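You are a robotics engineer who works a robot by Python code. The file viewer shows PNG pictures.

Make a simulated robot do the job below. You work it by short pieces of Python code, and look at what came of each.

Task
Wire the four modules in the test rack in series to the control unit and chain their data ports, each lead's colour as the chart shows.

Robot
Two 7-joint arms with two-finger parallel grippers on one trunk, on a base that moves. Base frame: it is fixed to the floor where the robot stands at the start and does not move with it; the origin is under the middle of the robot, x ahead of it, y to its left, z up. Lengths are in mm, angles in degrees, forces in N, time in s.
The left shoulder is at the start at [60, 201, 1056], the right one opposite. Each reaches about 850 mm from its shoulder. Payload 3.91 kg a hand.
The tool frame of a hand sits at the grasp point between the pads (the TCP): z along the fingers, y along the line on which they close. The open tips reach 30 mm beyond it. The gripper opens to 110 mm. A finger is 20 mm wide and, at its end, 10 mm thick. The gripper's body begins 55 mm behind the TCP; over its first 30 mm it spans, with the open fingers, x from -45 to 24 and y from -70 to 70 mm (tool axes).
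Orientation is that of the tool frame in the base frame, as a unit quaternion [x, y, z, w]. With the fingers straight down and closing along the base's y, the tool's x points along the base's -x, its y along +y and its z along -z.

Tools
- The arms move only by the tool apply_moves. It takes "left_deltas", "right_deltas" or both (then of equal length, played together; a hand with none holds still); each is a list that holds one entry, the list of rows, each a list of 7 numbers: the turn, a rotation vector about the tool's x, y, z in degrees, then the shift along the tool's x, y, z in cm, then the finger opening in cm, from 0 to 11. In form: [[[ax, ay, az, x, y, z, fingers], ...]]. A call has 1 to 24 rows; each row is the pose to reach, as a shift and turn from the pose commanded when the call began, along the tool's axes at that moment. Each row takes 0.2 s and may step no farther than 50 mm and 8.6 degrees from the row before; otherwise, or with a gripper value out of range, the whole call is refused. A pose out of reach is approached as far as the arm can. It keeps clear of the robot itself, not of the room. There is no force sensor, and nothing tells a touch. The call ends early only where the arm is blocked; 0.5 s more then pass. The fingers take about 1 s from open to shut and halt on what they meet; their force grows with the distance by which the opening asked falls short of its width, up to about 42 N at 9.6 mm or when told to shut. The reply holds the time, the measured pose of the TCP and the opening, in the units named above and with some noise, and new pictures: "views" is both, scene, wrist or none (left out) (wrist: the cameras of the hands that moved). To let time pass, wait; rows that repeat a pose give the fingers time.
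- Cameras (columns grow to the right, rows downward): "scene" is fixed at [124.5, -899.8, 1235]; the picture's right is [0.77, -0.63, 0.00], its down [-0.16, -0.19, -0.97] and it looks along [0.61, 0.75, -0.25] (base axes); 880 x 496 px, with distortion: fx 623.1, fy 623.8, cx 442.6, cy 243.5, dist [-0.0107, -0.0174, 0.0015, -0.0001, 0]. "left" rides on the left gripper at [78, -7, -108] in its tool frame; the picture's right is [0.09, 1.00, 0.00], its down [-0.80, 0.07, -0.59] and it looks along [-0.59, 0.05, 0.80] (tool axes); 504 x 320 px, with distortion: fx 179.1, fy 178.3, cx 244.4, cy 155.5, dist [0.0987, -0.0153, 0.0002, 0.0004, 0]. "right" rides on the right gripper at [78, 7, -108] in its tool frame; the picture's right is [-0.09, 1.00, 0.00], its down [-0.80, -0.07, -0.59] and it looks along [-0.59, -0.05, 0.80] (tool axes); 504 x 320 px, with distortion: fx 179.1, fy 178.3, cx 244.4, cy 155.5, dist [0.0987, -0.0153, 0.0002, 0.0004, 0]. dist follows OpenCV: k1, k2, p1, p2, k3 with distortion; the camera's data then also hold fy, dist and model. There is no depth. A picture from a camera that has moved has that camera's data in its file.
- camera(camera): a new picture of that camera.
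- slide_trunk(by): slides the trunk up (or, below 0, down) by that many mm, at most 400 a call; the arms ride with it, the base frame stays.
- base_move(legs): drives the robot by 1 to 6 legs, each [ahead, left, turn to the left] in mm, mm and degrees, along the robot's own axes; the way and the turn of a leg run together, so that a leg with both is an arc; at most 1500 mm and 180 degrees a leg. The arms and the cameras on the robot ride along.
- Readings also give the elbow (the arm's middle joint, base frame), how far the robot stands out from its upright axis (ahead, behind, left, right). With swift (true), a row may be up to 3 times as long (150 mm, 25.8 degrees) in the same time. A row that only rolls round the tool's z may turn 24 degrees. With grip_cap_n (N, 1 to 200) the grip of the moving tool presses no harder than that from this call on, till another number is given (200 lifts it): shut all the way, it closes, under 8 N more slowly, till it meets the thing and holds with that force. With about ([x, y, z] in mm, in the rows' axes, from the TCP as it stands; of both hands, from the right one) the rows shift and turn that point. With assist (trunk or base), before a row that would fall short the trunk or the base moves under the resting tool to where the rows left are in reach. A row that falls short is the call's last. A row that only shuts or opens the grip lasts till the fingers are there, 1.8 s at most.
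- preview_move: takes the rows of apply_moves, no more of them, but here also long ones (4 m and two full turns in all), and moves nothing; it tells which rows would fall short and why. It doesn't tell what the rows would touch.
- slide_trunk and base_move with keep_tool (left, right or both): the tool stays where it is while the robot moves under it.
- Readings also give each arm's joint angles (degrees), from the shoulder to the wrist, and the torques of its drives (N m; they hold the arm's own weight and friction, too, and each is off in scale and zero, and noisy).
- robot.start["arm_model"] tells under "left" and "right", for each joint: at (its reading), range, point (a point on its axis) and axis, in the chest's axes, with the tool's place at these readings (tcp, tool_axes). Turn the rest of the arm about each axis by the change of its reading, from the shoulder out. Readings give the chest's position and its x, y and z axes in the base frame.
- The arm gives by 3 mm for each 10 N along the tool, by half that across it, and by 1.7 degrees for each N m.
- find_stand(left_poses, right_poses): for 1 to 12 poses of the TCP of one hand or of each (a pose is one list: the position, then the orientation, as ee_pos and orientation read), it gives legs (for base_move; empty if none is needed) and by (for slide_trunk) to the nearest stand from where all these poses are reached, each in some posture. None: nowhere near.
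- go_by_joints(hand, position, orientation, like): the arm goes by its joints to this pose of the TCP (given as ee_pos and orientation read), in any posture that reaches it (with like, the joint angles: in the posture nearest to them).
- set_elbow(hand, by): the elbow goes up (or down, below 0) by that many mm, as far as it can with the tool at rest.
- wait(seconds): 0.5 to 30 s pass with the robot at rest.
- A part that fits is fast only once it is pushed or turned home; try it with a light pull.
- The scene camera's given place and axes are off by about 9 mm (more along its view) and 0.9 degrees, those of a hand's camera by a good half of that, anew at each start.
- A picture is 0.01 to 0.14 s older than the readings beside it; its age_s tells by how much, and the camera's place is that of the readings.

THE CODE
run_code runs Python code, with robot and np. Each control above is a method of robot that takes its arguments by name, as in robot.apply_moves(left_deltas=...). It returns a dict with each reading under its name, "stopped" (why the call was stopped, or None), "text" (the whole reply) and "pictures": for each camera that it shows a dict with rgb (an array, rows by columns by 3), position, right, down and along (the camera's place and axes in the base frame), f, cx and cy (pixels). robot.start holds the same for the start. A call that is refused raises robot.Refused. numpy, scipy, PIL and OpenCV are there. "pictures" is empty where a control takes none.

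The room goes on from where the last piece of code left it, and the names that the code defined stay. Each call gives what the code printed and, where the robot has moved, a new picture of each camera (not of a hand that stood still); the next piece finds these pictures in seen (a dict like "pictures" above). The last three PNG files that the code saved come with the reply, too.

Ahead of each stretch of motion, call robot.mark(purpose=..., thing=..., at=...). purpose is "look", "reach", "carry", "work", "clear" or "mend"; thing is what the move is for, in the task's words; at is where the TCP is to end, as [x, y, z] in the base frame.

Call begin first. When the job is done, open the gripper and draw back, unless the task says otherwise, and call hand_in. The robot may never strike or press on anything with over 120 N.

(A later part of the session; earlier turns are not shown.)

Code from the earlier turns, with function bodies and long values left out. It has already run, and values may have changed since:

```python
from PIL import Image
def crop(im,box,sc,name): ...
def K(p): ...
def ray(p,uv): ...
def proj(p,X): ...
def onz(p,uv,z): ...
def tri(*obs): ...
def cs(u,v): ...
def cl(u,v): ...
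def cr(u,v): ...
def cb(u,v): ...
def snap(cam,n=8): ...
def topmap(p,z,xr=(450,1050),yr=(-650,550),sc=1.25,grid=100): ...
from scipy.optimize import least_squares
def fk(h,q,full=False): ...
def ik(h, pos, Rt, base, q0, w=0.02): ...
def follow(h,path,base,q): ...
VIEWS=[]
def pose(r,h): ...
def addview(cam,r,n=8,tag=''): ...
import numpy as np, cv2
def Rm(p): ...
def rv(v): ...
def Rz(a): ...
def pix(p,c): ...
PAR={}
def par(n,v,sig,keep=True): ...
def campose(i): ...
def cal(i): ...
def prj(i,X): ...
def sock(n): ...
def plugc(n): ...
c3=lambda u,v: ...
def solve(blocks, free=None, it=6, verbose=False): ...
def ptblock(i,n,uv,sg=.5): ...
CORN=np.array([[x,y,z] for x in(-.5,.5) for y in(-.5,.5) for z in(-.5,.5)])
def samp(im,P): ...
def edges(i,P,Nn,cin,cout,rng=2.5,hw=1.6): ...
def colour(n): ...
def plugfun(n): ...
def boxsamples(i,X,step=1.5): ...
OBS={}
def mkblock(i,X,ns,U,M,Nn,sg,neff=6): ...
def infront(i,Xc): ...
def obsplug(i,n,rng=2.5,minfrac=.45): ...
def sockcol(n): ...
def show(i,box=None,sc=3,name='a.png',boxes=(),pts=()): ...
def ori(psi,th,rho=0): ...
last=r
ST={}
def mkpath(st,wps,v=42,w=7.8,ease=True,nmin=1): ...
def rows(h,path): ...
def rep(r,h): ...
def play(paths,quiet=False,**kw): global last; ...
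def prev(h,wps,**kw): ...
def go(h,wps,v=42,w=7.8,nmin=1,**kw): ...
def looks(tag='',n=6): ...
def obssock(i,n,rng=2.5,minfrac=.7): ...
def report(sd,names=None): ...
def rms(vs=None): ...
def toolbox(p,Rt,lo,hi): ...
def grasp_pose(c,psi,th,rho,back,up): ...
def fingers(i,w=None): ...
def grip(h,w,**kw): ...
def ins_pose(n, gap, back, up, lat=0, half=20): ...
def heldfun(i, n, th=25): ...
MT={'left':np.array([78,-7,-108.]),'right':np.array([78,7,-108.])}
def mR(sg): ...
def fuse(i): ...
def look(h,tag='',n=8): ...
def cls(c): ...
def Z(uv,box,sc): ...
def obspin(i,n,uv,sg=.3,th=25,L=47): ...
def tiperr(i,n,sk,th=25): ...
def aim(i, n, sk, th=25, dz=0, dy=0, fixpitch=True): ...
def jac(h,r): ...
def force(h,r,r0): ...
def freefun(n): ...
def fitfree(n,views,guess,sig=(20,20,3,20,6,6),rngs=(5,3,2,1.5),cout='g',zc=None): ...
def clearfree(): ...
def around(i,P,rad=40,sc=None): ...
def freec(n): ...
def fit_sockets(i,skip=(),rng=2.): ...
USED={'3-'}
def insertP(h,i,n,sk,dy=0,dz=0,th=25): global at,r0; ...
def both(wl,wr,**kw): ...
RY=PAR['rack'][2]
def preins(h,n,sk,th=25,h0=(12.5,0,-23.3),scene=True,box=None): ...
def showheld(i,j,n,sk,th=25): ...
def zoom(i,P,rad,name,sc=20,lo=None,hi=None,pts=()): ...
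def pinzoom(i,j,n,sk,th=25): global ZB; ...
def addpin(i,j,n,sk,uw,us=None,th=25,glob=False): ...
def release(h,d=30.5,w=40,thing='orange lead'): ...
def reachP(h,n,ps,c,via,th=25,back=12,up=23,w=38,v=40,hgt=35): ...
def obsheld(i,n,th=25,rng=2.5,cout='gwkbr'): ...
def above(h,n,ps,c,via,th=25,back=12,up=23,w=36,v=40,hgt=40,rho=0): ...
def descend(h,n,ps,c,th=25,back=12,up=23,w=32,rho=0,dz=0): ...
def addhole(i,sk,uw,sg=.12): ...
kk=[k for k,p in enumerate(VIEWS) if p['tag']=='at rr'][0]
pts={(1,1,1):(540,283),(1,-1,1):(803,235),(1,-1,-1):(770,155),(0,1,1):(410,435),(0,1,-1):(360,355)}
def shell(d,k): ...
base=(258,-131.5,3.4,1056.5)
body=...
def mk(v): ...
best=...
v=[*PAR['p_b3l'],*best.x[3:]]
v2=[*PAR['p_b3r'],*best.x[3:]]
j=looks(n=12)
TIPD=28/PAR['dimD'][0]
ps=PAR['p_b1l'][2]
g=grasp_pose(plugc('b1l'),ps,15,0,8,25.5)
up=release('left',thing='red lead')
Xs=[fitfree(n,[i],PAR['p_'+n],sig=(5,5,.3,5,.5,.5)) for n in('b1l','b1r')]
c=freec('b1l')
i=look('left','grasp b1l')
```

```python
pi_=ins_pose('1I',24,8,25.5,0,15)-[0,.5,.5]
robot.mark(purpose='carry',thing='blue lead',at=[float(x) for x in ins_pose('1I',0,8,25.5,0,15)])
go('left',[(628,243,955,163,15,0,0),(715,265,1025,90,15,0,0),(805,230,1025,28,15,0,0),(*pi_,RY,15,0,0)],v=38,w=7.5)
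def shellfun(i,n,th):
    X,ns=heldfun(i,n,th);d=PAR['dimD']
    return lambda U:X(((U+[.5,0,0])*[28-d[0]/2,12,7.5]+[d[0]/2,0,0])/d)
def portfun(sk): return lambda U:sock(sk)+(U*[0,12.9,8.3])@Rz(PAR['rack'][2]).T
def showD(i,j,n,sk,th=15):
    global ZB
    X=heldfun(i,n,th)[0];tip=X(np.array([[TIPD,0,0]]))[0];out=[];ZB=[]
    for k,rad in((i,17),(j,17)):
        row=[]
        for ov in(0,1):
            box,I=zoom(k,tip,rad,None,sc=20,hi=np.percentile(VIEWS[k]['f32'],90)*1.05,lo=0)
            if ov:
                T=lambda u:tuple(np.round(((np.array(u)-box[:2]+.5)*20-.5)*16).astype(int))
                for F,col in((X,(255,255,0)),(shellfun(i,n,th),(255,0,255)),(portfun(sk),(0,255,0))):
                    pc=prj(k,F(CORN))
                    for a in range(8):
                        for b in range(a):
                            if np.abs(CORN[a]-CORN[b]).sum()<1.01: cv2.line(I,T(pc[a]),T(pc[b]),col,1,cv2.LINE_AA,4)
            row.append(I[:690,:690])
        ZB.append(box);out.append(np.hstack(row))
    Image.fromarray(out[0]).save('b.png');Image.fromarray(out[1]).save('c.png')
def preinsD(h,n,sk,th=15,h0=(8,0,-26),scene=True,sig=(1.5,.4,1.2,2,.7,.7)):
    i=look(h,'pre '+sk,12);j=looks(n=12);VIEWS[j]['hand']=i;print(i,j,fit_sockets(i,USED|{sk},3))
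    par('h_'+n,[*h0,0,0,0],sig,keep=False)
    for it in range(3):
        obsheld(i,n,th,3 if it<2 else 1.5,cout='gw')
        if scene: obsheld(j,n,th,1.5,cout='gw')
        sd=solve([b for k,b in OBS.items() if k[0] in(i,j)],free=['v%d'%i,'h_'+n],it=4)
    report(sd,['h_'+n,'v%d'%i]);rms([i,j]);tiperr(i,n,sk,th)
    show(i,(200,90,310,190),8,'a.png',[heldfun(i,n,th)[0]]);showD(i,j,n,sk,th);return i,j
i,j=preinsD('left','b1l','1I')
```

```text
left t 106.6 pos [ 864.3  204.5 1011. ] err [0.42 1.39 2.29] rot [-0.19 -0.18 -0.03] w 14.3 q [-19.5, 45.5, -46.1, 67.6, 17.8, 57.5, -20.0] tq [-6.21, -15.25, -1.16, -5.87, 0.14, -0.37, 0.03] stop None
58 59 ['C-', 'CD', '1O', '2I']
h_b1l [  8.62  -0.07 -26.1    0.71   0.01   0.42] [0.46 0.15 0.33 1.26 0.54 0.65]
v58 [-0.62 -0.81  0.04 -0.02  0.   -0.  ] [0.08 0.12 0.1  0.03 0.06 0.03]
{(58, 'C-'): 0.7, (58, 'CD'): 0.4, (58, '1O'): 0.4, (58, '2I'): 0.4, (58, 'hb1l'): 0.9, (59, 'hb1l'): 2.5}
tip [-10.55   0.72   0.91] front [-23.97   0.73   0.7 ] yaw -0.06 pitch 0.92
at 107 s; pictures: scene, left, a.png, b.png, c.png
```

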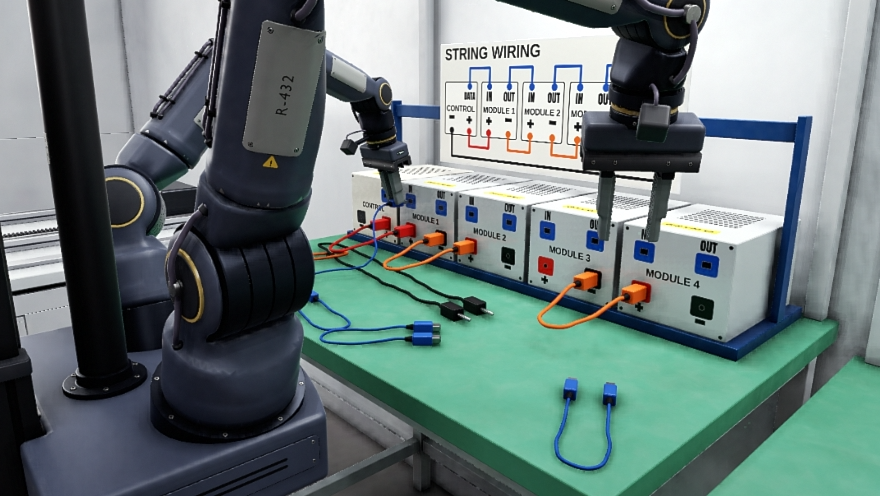

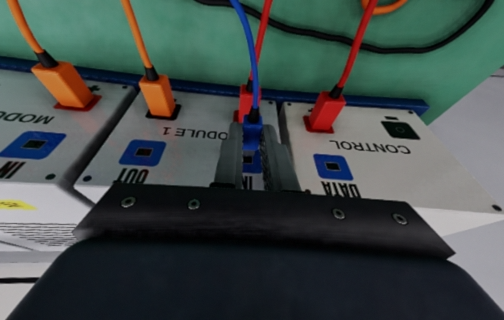

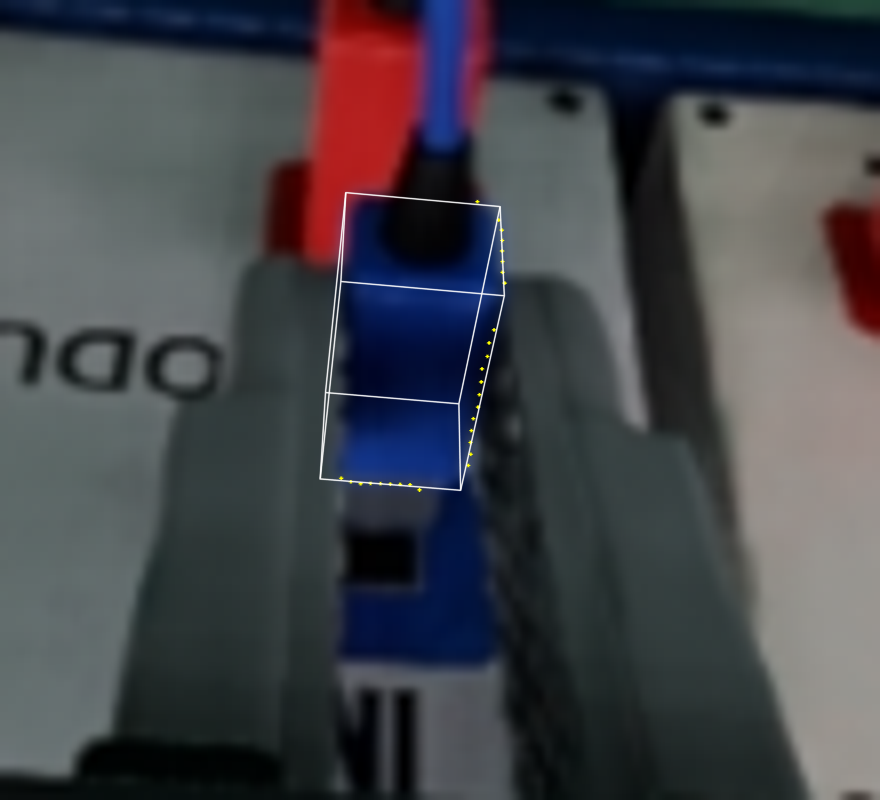

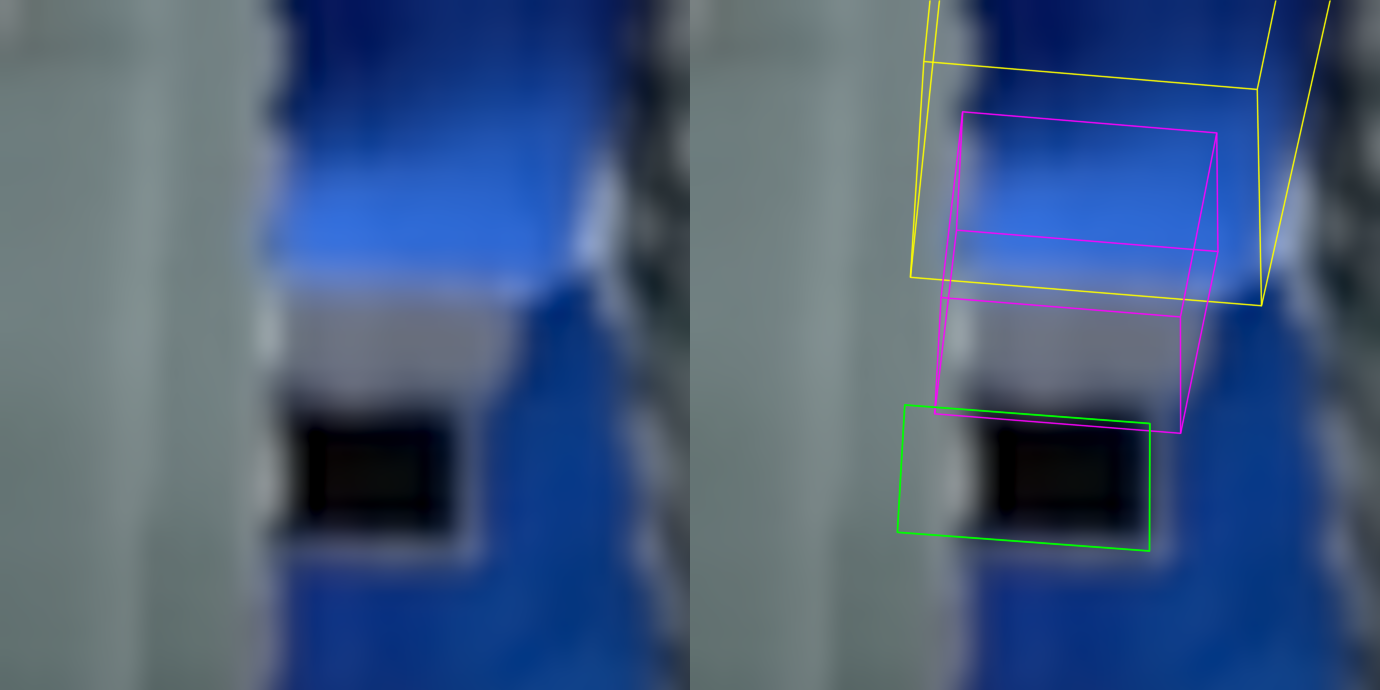

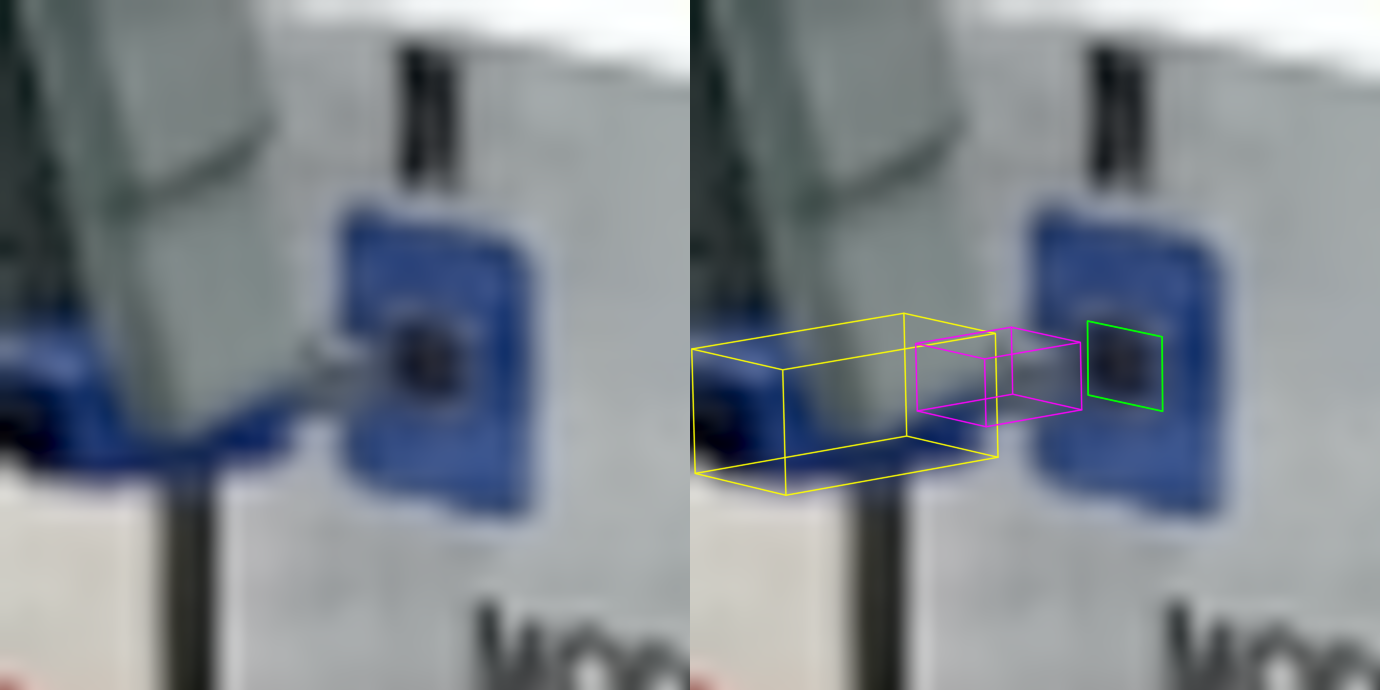

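```python
par('h_b1l',[8,0,-26,0,0,0],[1.5,.4,1.2,.4,.6,.6])
def refit(i,j,n,sk,th=15):
    sd=solve([b for k,b in OBS.items() if k[0] in(i,j)],free=['v%d'%i,'h_'+n],it=4);report(sd,['h_'+n,'v%d'%i]);rms([i,j])
refit(i,j,'b1l','1I')
at=aim(i,'b1l','1I',15,0,-.15);r0=last
robot.mark(purpose='work',thing='blue lead',at=[float(x) for x in at(13)[:3]])
play({'left':[at(-6),at(-2),at(1),at(4)]});print('F',force('left',last,r0))
k=look('left','entry 1I',10);kj=looks(n=10);VIEWS[kj]['hand']=k;print(k,fit_sockets(k,USED|{'1I'}));tiperr(k,'b1l','1I',15);showD(k,kj,'b1l','1I')
```

```text
h_b1l [  8.74  -0.06 -26.13   0.05  -0.     0.32] [0.44 0.14 0.32 0.39 0.49 0.57]
v58 [-0.62 -0.81  0.04 -0.02  0.   -0.  ] [0.08 0.12 0.1  0.03 0.06 0.03]
{(58, 'C-'): 0.7, (58, 'CD'): 0.4, (58, '1O'): 0.4, (58, '2I'): 0.4, (58, 'hb1l'): 1.0, (59, 'hb1l'): 2.5}
tip [-10.43   0.71   0.57] front [-23.85   0.73   0.51] yaw -0.08 pitch 0.25
left t 108.0 pos [ 878.   205.2 1010.3] err [-0.46  1.94  1.99] rot [ 0.25 -0.08  0.06] w 14.3 q [-18.1, 47.9, -45.6, 63.1, 18.0, 59.6, -18.9] tq [-6.42, -14.19, -0.84, -6.08, 0.2, -0.35, 0.04] stop None
F [ 0.41 -0.51 -0.64]
60 ['C-', 'CD', '1O']
tip [ 3.12 -0.53  0.01] front [-10.3   -0.53   0.04] yaw 0.01 pitch -0.14
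at 108 s; pictures: scene, left, b.png, c.png
```

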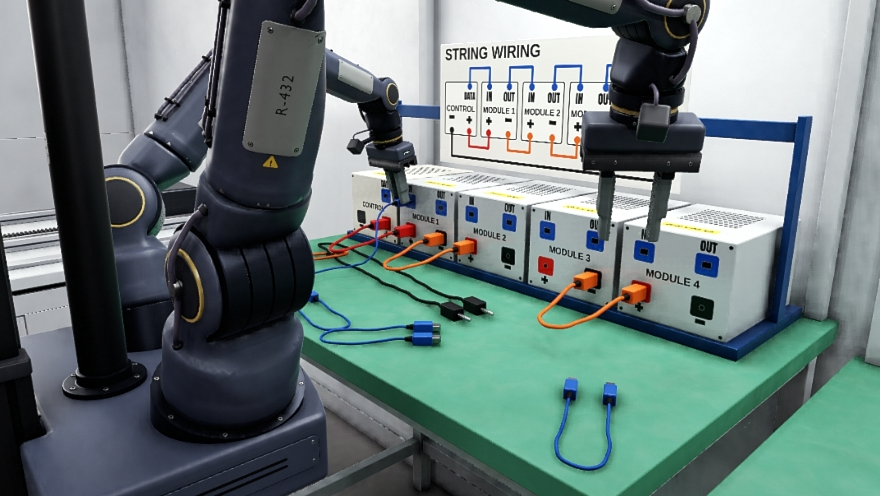

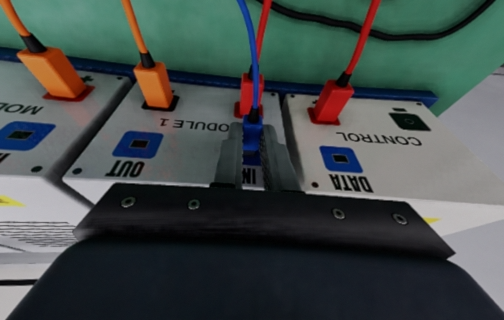

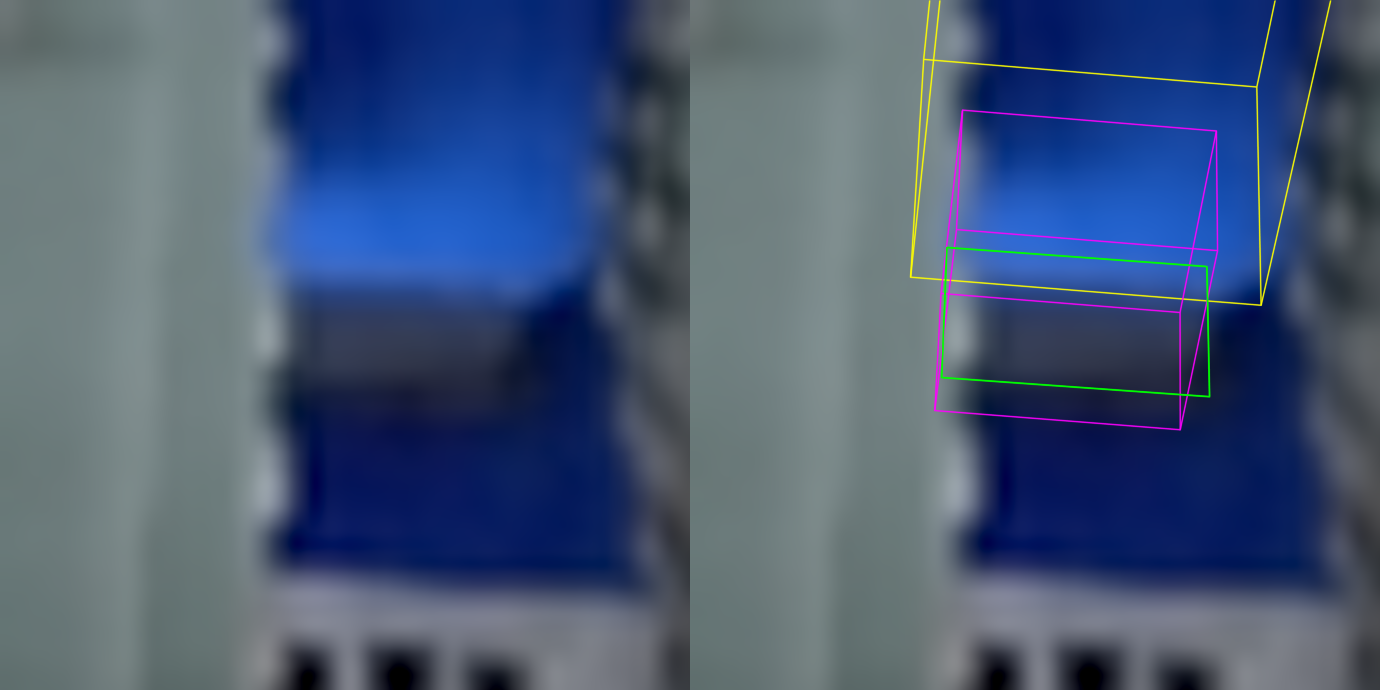

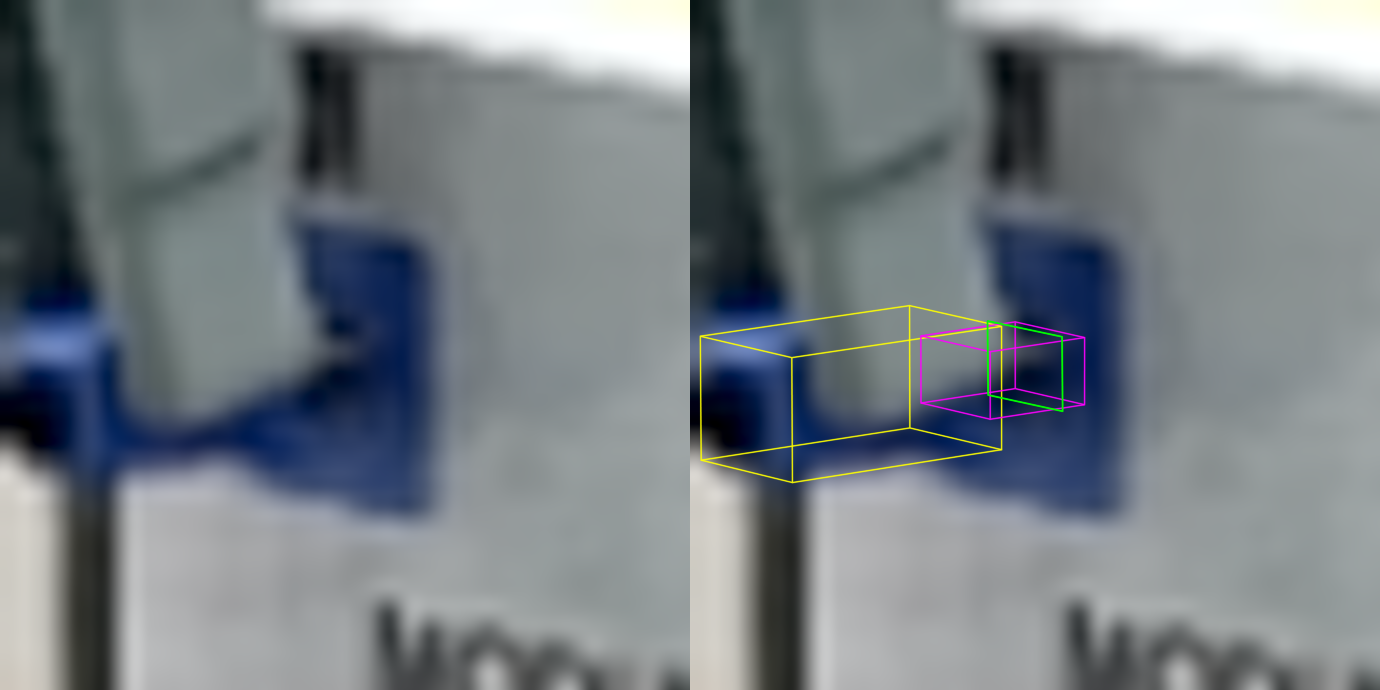

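```python
at=aim(i,'b1l','1I',15,0,.1)
def chk(h,n,sk,th=15,tag='home'):
    print('F',force(h,last,r0));k=look(h,tag+' '+sk,10);print(k,fit_sockets(k,USED|{sk}));obsheld(k,n,th,2,cout='gw');rms([k]);tiperr(k,n,sk,th);return k
play({'left':[at(9),at(14),at(17)]});k=chk('left','b1l','1I')
x=at(20);x[4]+=.4
play({'left':[x]});k=chk('left','b1l','1I')
kj=looks(n=10);VIEWS[kj]['hand']=k;showD(k,kj,'b1l','1I');show(k,(200,90,310,190),8,'a.png',[heldfun(k,'b1l',15)[0]])
```

```text
tip [-10.43   0.71   0.57] front [-23.85   0.73   0.51] yaw -0.08 pitch 0.25
left t 109.1 pos [ 888.1  205.5 1011. ] err [-3.3   1.04  2.69] rot [0.12 0.37 0.05] w 14.3 q [-16.9, 50.4, -46.4, 58.6, 19.6, 62.3, -18.8] tq [-6.75, -14.35, -0.33, -7.47, 0.62, -1.51, 0.06] stop None
F [ 6.76 -0.63 -1.38]
62 ['C-', 'CD', '1O']
{(62, 'C-'): 0.6, (62, 'CD'): 0.5, (62, '1O'): 0.5, (62, 'hb1l'): 0.9}
tip [13.61 -0.22  0.07] front [ 0.19 -0.22  0.2 ] yaw 0.0 pitch -0.56
left t 109.6 pos [ 888.3  205.6 1011. ] err [-6.09  0.92  2.69] rot [-0.03  0.77  0.15] w 14.3 q [-16.6, 50.6, -46.2, 58.1, 19.7, 62.6, -18.8] tq [-8.08, -15.11, 0.06, -9.11, 1.09, -3.18, 0.01] stop None
F [15.33 -0.57 -1.72]
63 ['C-', 'CD', '1O']
{(63, 'C-'): 0.6, (63, 'CD'): 0.5, (63, '1O'): 0.3, (63, 'hb1l'): 1.0}
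tip [13.87 -0.26  0.07] front [ 0.45 -0.27  0.2 ] yaw 0.06 pitch -0.57
at 110 s; pictures: scene, left, b.png, c.png, a.png
```

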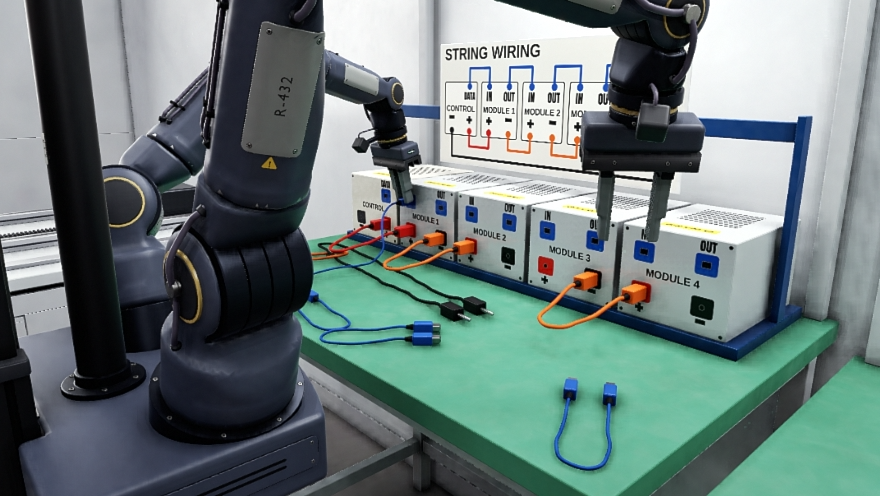

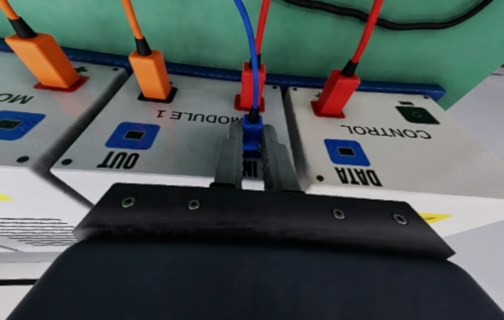

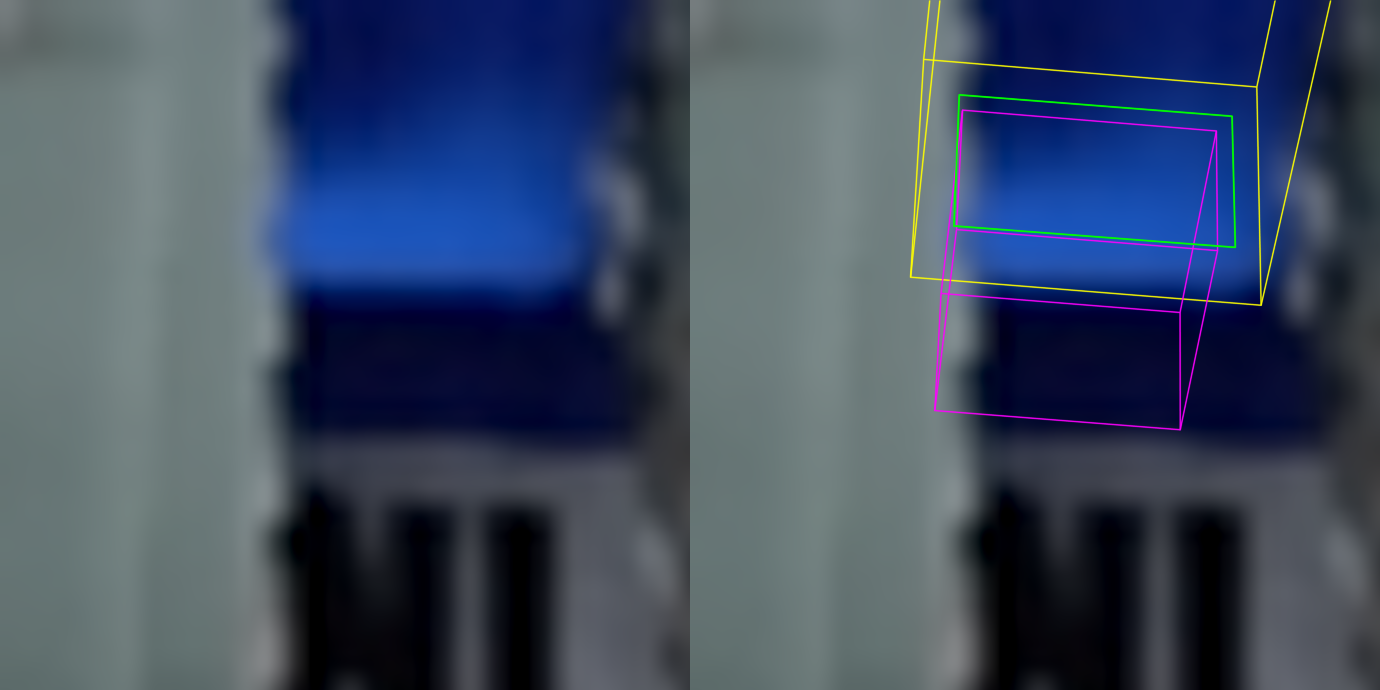

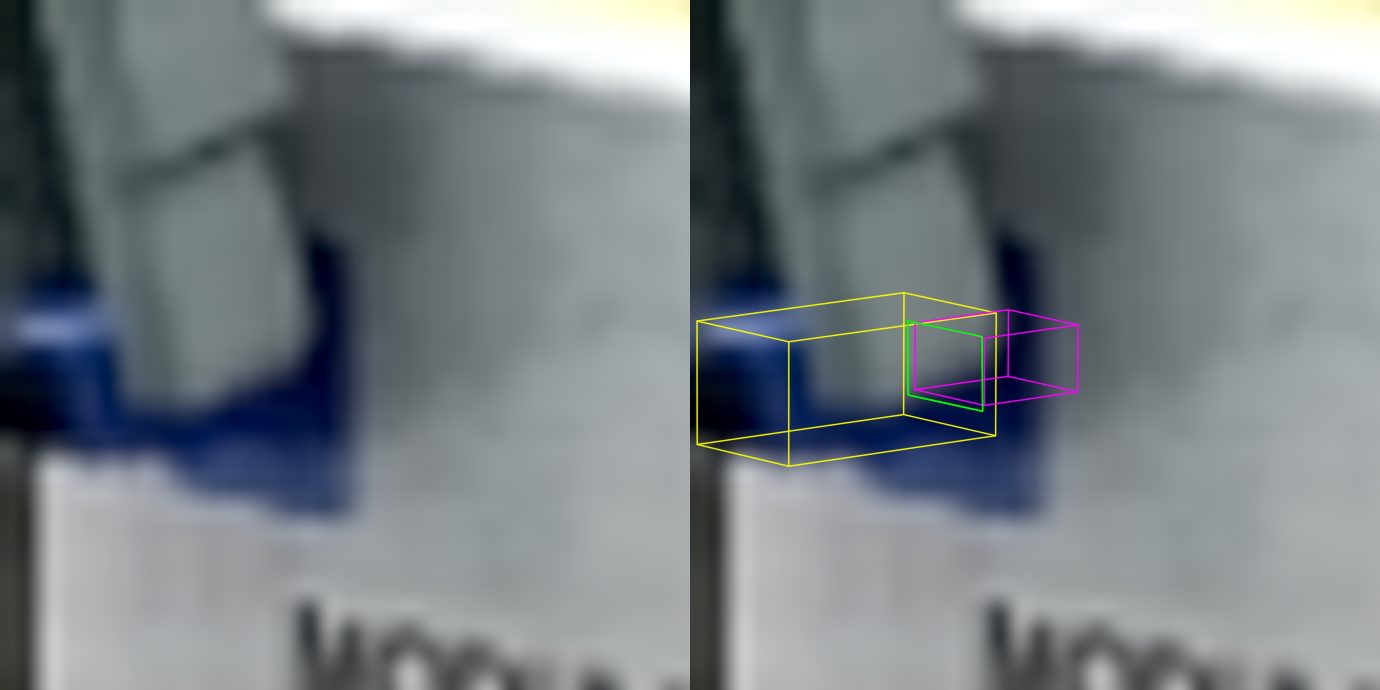

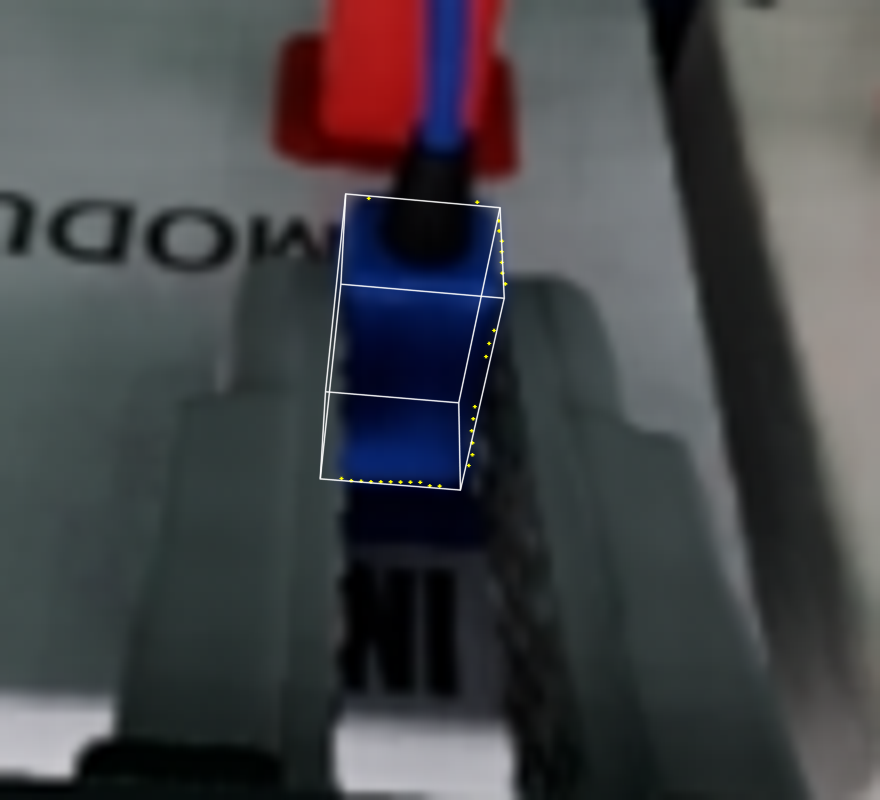

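```python
play({'left':[at(15.5),at(12.3)]});k=chk('left','b1l','1I',tag='pull')
USED.add('1I')
kr=look('right','watch');show(kr,(350,130,480,200),9,'b.png');j=looks();show(j,(300,190,440,320),7,'c.png')
```

```text
left t 110.2 pos [ 890.1  205.4 1010.8] err [3.39 1.28 2.49] rot [ 0.26 -0.66  0.18] w 14.3 q [-17.5, 49.5, -46.3, 60.5, 19.6, 60.4, -19.1] tq [-6.48, -13.6, -0.73, -4.42, 0.16, 0.54, -0.01] stop None
F [-3.76 -1.57 -1.66]
65 ['C-', 'CD', '1O']
{(65, 'C-'): 0.6, (65, 'CD'): 0.5, (65, '1O'): 0.4, (65, 'hb1l'): 1.2}
tip [13.91 -0.26  0.09] front [ 0.49 -0.29 -0.01] yaw 0.13 pitch 0.41
at 110 s; pictures: scene, b.png, c.png
```

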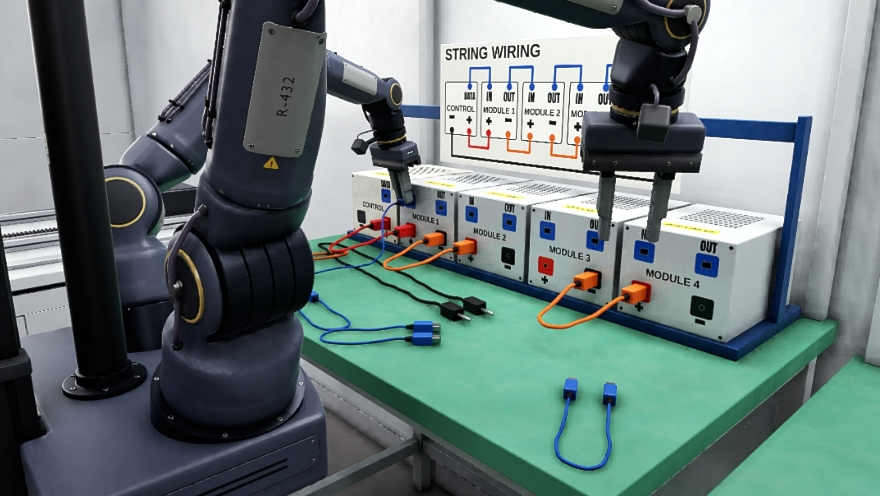

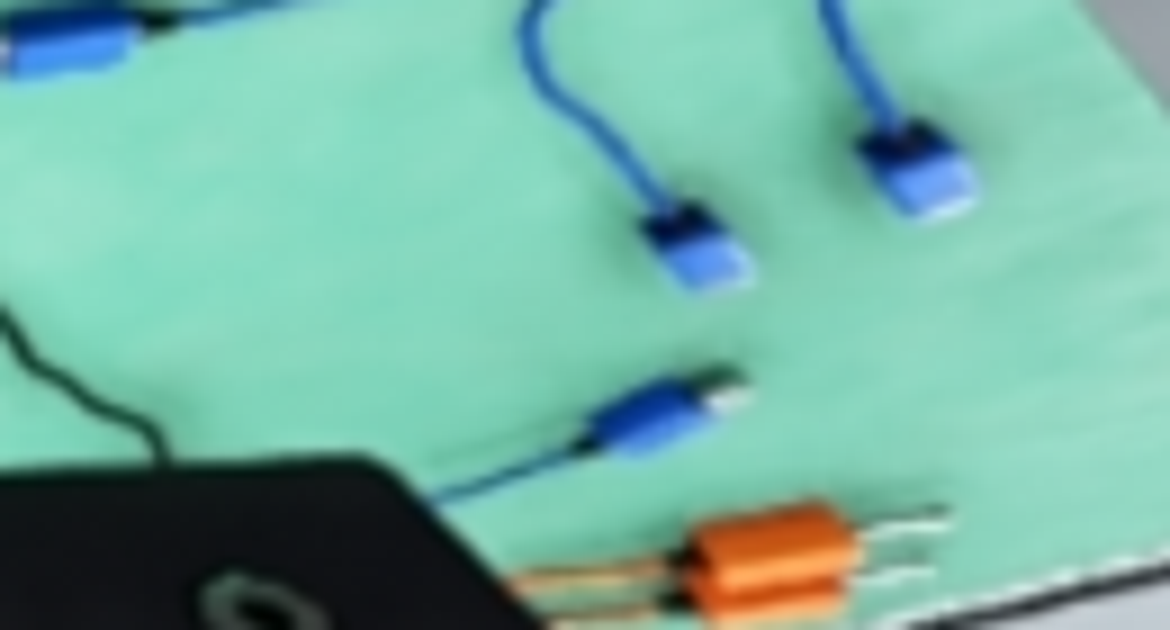

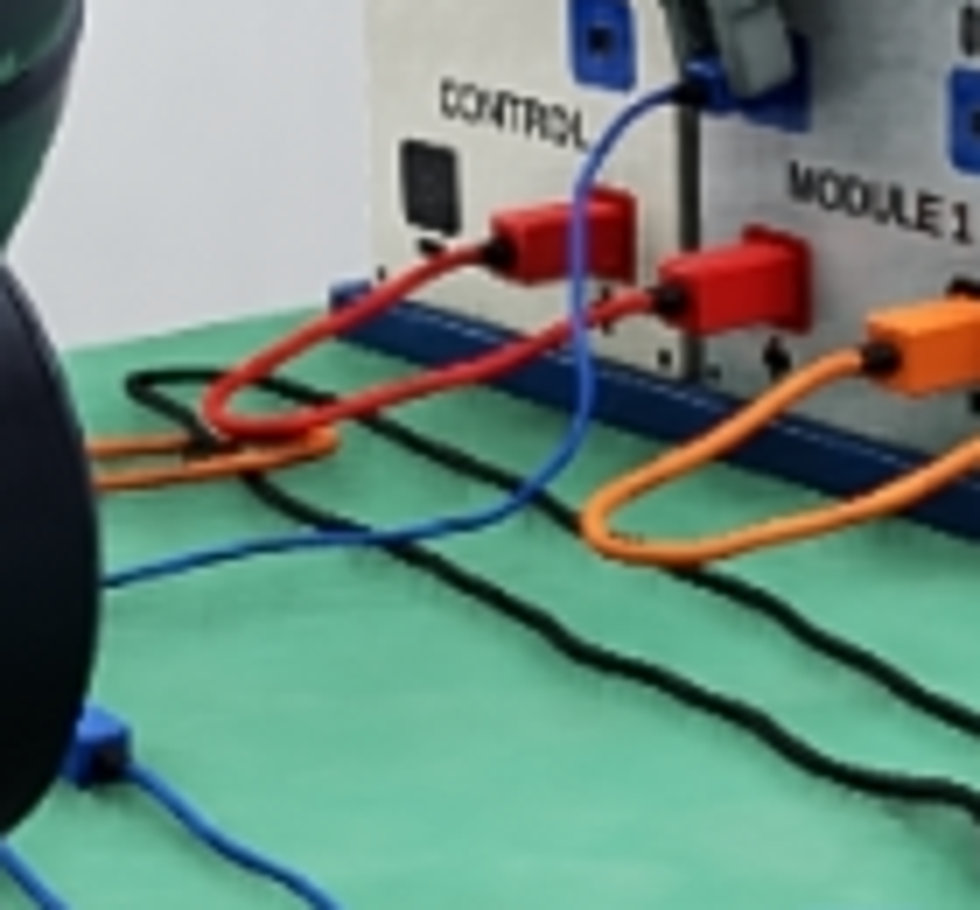

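```python
for n in('b4l','b4r','b3l','b3r'): obsplug(kr,n,2,.4)
solve([b for kk_,b in OBS.items() if kk_[0]==kr],free=['v%d'%kr])
c=onz(cal(kr),Z((648,415),(350,130),9),862.5);print(c)
X=fitfree('b1r',[kr],(c[0],c[1],183),sig=(20,20,.5,15,2,2),rngs=(2,2,1.5));clearfree()
up=release('left',14,30,'blue lead')
ps=PAR['f_b1r'][3]
i=above('left','b1r',ps,freec('b1r'),[up,(745,205,1040,85,15,0,32)],th=15,back=8,up=25.5,w=32)
v=PAR['f_b1r'];X=fitfree('b1r',[i,kr],(v[0],v[1],v[3]),sig=(10,10,1.5,10,5,5))
show(i,(170,50,340,180),6,'a.png',[X]+fingers(i));clearfree()
```

```text
[641.8  191.24 862.5 ]
b1r [642.58 195.8    7.02 193.32  -0.59  -0.37] [0.64 1.52 0.5  6.31 1.87 1.83] [0.6]
left t 117.2 pos [660.8 200.2 926.6] err [ 0.36  0.17 -0.05] rot [ 0.38 -0.03  0.07] w 31.7 q [-36.0, 71.0, -91.4, 96.5, 49.2, 81.8, 133.9] tq [-5.1, -12.42, -5.69, -2.71, -0.14, 0.2, 0.05] stop None
b1r [642.87 196.18   6.85 201.57   2.39  -6.89] [0.4  0.2  0.36 0.89 2.69 1.21] [1.1, 0.8]
at 117 s; pictures: scene, left, a.png
```

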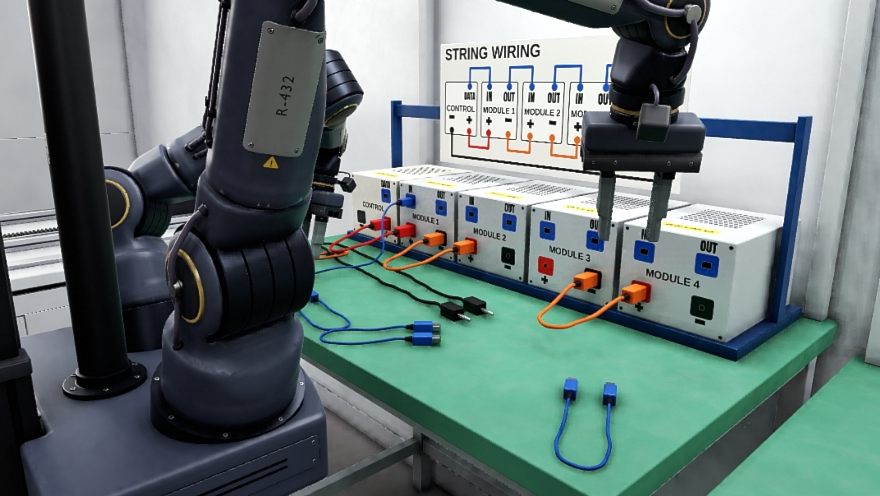

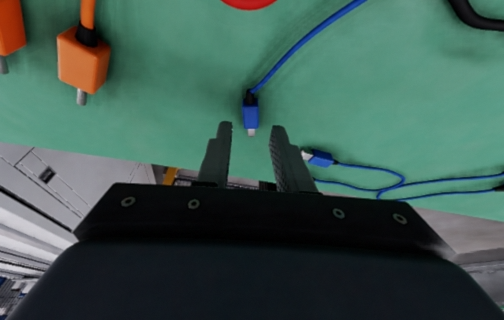

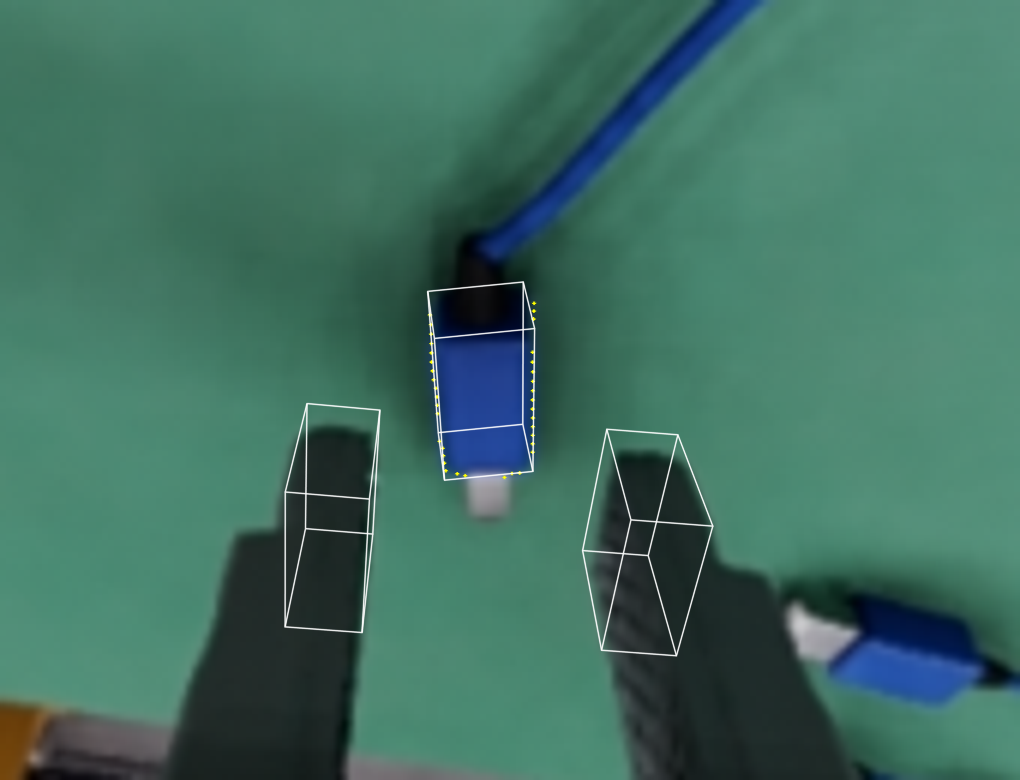

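```python
ia=i
X=fitfree('b1r',[ia,kr],(642.9,196.2,201,0,90),sig=(10,10,.5,10,2,2),zc=8,rngs=(2,1.5,1.5))
d=PAR['dimD'];Xs=lambda U:X(((U+[.5,0,0])*[28-d[0]/2,12,7.5]+[d[0]/2,0,0])/d)
show(ia,(220,80,285,150),12,'a.png',[X,Xs]);clearfree()
j=looks()
print('red apex',tri((cal(j),Z((207,412),(300,190),7)),(cal(ia),(249,6))))
ps=PAR['f_b1r'][3]
g=grasp_pose(freec('b1r'),ps,40,0,16,22.2);print(g,'camera',g+ori(ps,40)@MT['left'])
def insR(sk,gap,back,up,rho): return sock(sk)+Rz(RY)@rv([rho,0,0])@np.array([-(gap+15+back),0,up])
wp=[(*(g+[5,2,25]),ps,36,0,30),(*g,ps,40,0,30),(665,215,960,185,40,0,30),(730,290,1040,100,40,-25,30),(810,320,1020,30,40,-70,30),(*insR('CD',24,16,22.2,-90),RY,40,-90,30),(*insR('CD',-6,16,22.2,-90),RY,40,-90,30)]
prev('left',wp)
q=last['left_joint angles']
for n_,x in enumerate(mkpath(ST['left'],wp)):
    q,e,el=ik('left',x[:3],ori(*x[3:6]),base,q)
    if n_%3==0: print(x[:6].round(),q.round(),e,el.round())
```

```text
b1r [643.69 196.67   7.22 205.76   0.29  92.57] [0.41 0.24 0.31 0.9  1.68 1.51] [1.8, 1.4]
red apex (array([725.26, 230.31, 899.36]), [5.1, 5.1])
[658.1  203.62 884.92] camera [771.39 266.07 917.51]
35 rows: every row is in reach
[661. 202. 926. 196.  18.   0.] [-34.  72. -91.  93.  49.  85. 137.] 0.0 [ 580.  -41. 1216.]
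[661. 205. 899. 206.  38.   0.] [-20.  78. -85.  78.  46. 103. 149.] 0.0 [ 619.   10. 1163.]
[665. 215. 959. 185.  40.   0.] [-25.  74. -87.  74.  32. 105. 134.] 0.0 [ 605.   -8. 1190.]
[678. 233. 994. 162.  40.  -3.] [-31.  73. -88.  75.  22.  96. 119.] 0.0 [ 587.  -33. 1209.]
[ 694.  255. 1020.  140.   40.   -9.] [-39.  71. -91.  81.  15.  79. 106.] 0.0 [ 562.  -64. 1229.]
[ 713.  276. 1035.  119.   40.  -17.] [-47.  68. -92.  92.  12.  55.  95.] 0.0 [ 528.  -84. 1256.]
[ 733.  292. 1040.   97.   40.  -26.] [-51.  58. -89. 103.  10.  27.  83.] 0.0 [ 492.  -65. 1302.]
[ 753.  303. 1038.   77.   40.  -37.] [-46.  37. -77. 112.   2.  -2.  71.] 0.0 [ 450.   35. 1360.]
[ 775.  313. 1032.   58.   40.  -50.] [ -9.  20. -40. 112. -38. -20.  85.] 0.0 [ 413.  172. 1362.]
[ 799.  319. 1025.   39.   40.  -64.] [ 11.  28. -32. 102. -73. -48. 114.] 0.0 [ 451.  212. 1328.]
[ 819.  319. 1010.   20.   40.  -77.] [ 23.  41. -28.  84. -84. -75. 127.] 0.0 [ 499.  254. 1267.]
[859. 316. 984.   4.  40. -90.] [ 30.  59. -22.  57. -87. -91. 143.] 0.0 [ 542.  285. 1172.]
at 117 s; pictures: scene, a.png
```

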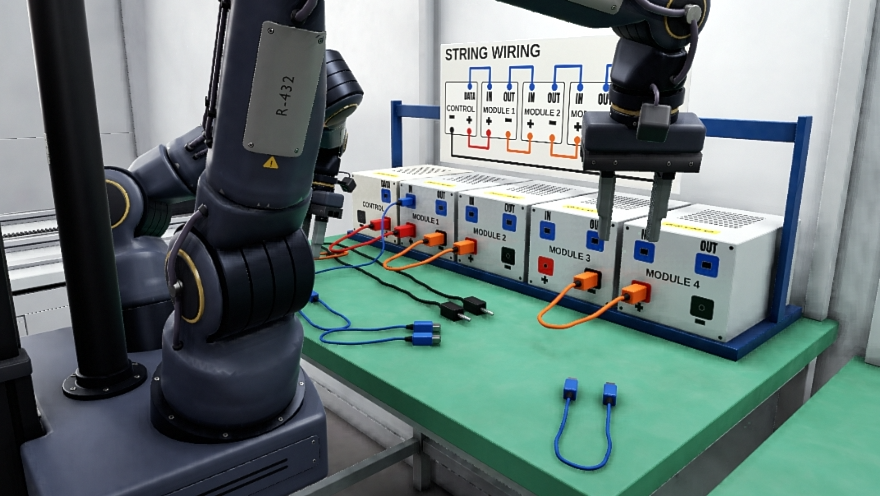

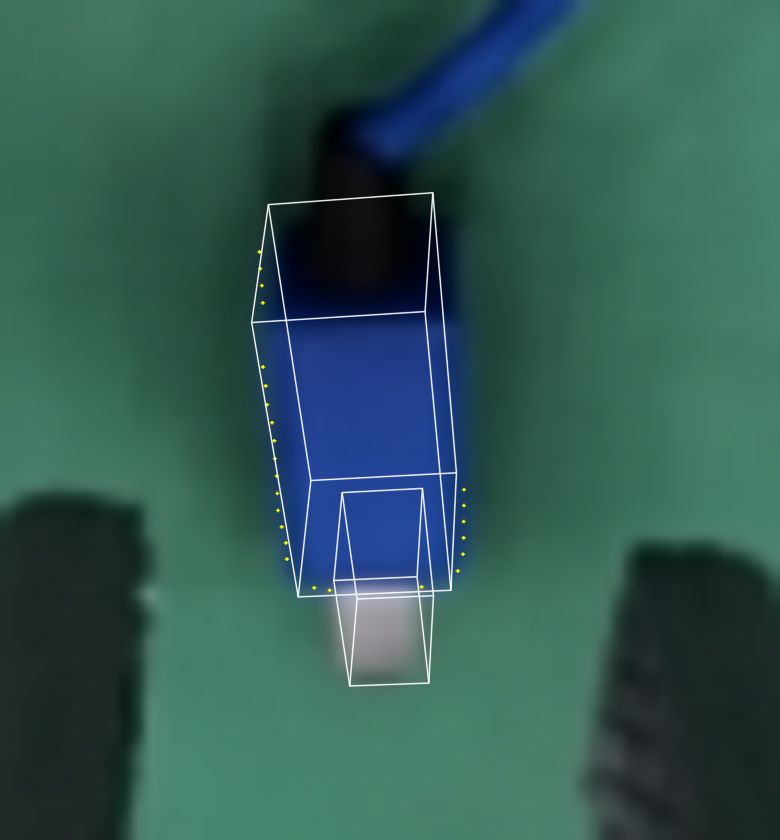

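```python
X=fitfree('b1r',[ia],(642.9,196.2,201,0,82),sig=(10,10,.7,10,4,12),zc=8.5,rngs=(2,1.5,1.5))
show(ia,(220,80,285,150),12,'a.png',[X,Xs]);clearfree()
ps=PAR['f_b1r'][3]
g=grasp_pose(freec('b1r'),ps,35,0,15,23.3);print(g,'camera',g+ori(ps,35)@MT['left'])
wp=[(*(g+[7,3,22]),ps,32,0,30),(*g,ps,35,0,30),(668,215,955,185,25,0,30),(735,275,1035,100,8,0,30),(800,312,1025,32,18,-35,30),(*insR('CD',24,15,23.3,-90),RY,35,-90,30),(*insR('CD',-6,15,23.3,-90),RY,35,-90,30)]
prev('left',wp)
q=last['left_joint angles']
for n_,x in enumerate(mkpath(ST['left'],wp)):
    q,e,el=ik('left',x[:3],ori(*x[3:6]),base,q)
    if n_%3==0: print(x[:6].round(),q.round(),e,el.round())
```

```text
b1r [644.65 196.92   8.61 201.03   3.82  74.45] [0.79 0.32 0.69 1.02 3.2  1.28] [1.0]
[658.65 202.31 887.4 ] camera [773.6  254.01 931.13]
37 rows: every row is in reach
[663. 202. 926. 196.  19.   0.] [-33.  72. -90.  93.  48.  86. 137.] 0.0 [ 581.  -40. 1215.]
[661. 205. 905. 198.  33.   0.] [-25.  77. -86.  82.  44.  97. 142.] 0.0 [ 609.  -12. 1177.]
[673. 221. 969. 177.  22.   0.] [-33.  69. -91.  85.  38.  89. 125.] 0.0 [ 576.  -31. 1230.]
[ 690.  238. 1001.  155.   16.    0.] [-37.  62. -91.  85.  34.  81. 106.] 0.0 [ 552.  -26. 1266.]
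[ 708.  254. 1022.  132.   11.    0.] [-37.  55. -87.  84.  30.  76.  86.] 0.0 [ 533.   -3. 1294.]
[ 727.  269. 1034.  109.    8.    0.] [-34.  50. -82.  80.  26.  73.  66.] 0.0 [ 523.   27. 1311.]
[ 747.  284. 1035.   86.    9.   -2.] [-30.  46. -75.  79.  24.  67.  45.] 0.0 [ 515.   51. 1320.]
[ 766.  297. 1032.   65.   11.  -11.] [-26.  38. -67.  82.  25.  55.  23.] 0.0 [ 491.   89. 1338.]
[ 784.  307. 1029.   45.   15.  -23.] [-13.  31. -52.  83.  35.  50.  -5.] 0.0 [ 472.  147. 1341.]
[ 804.  313. 1023.   29.   19.  -39.] [  6.  33. -38.  78.  53.  60. -31.] 0.0 [ 480.  200. 1317.]
[ 813.  314. 1010.   18.   25.  -58.] [ 21.  40. -27.  72.  68.  75. -43.] 0.0 [ 497.  249. 1273.]
[824. 314. 993.   9.  31. -79.] [ 32.  51. -19.  63.  79.  88. -42.] 0.0 [ 515.  289. 1212.]
[879. 318. 984.   4.  35. -90.] [ 34.  64. -13.  43.  85.  91. -29.] 0.0 [ 543.  300. 1137.]
at 117 s; pictures: scene, a.png
```

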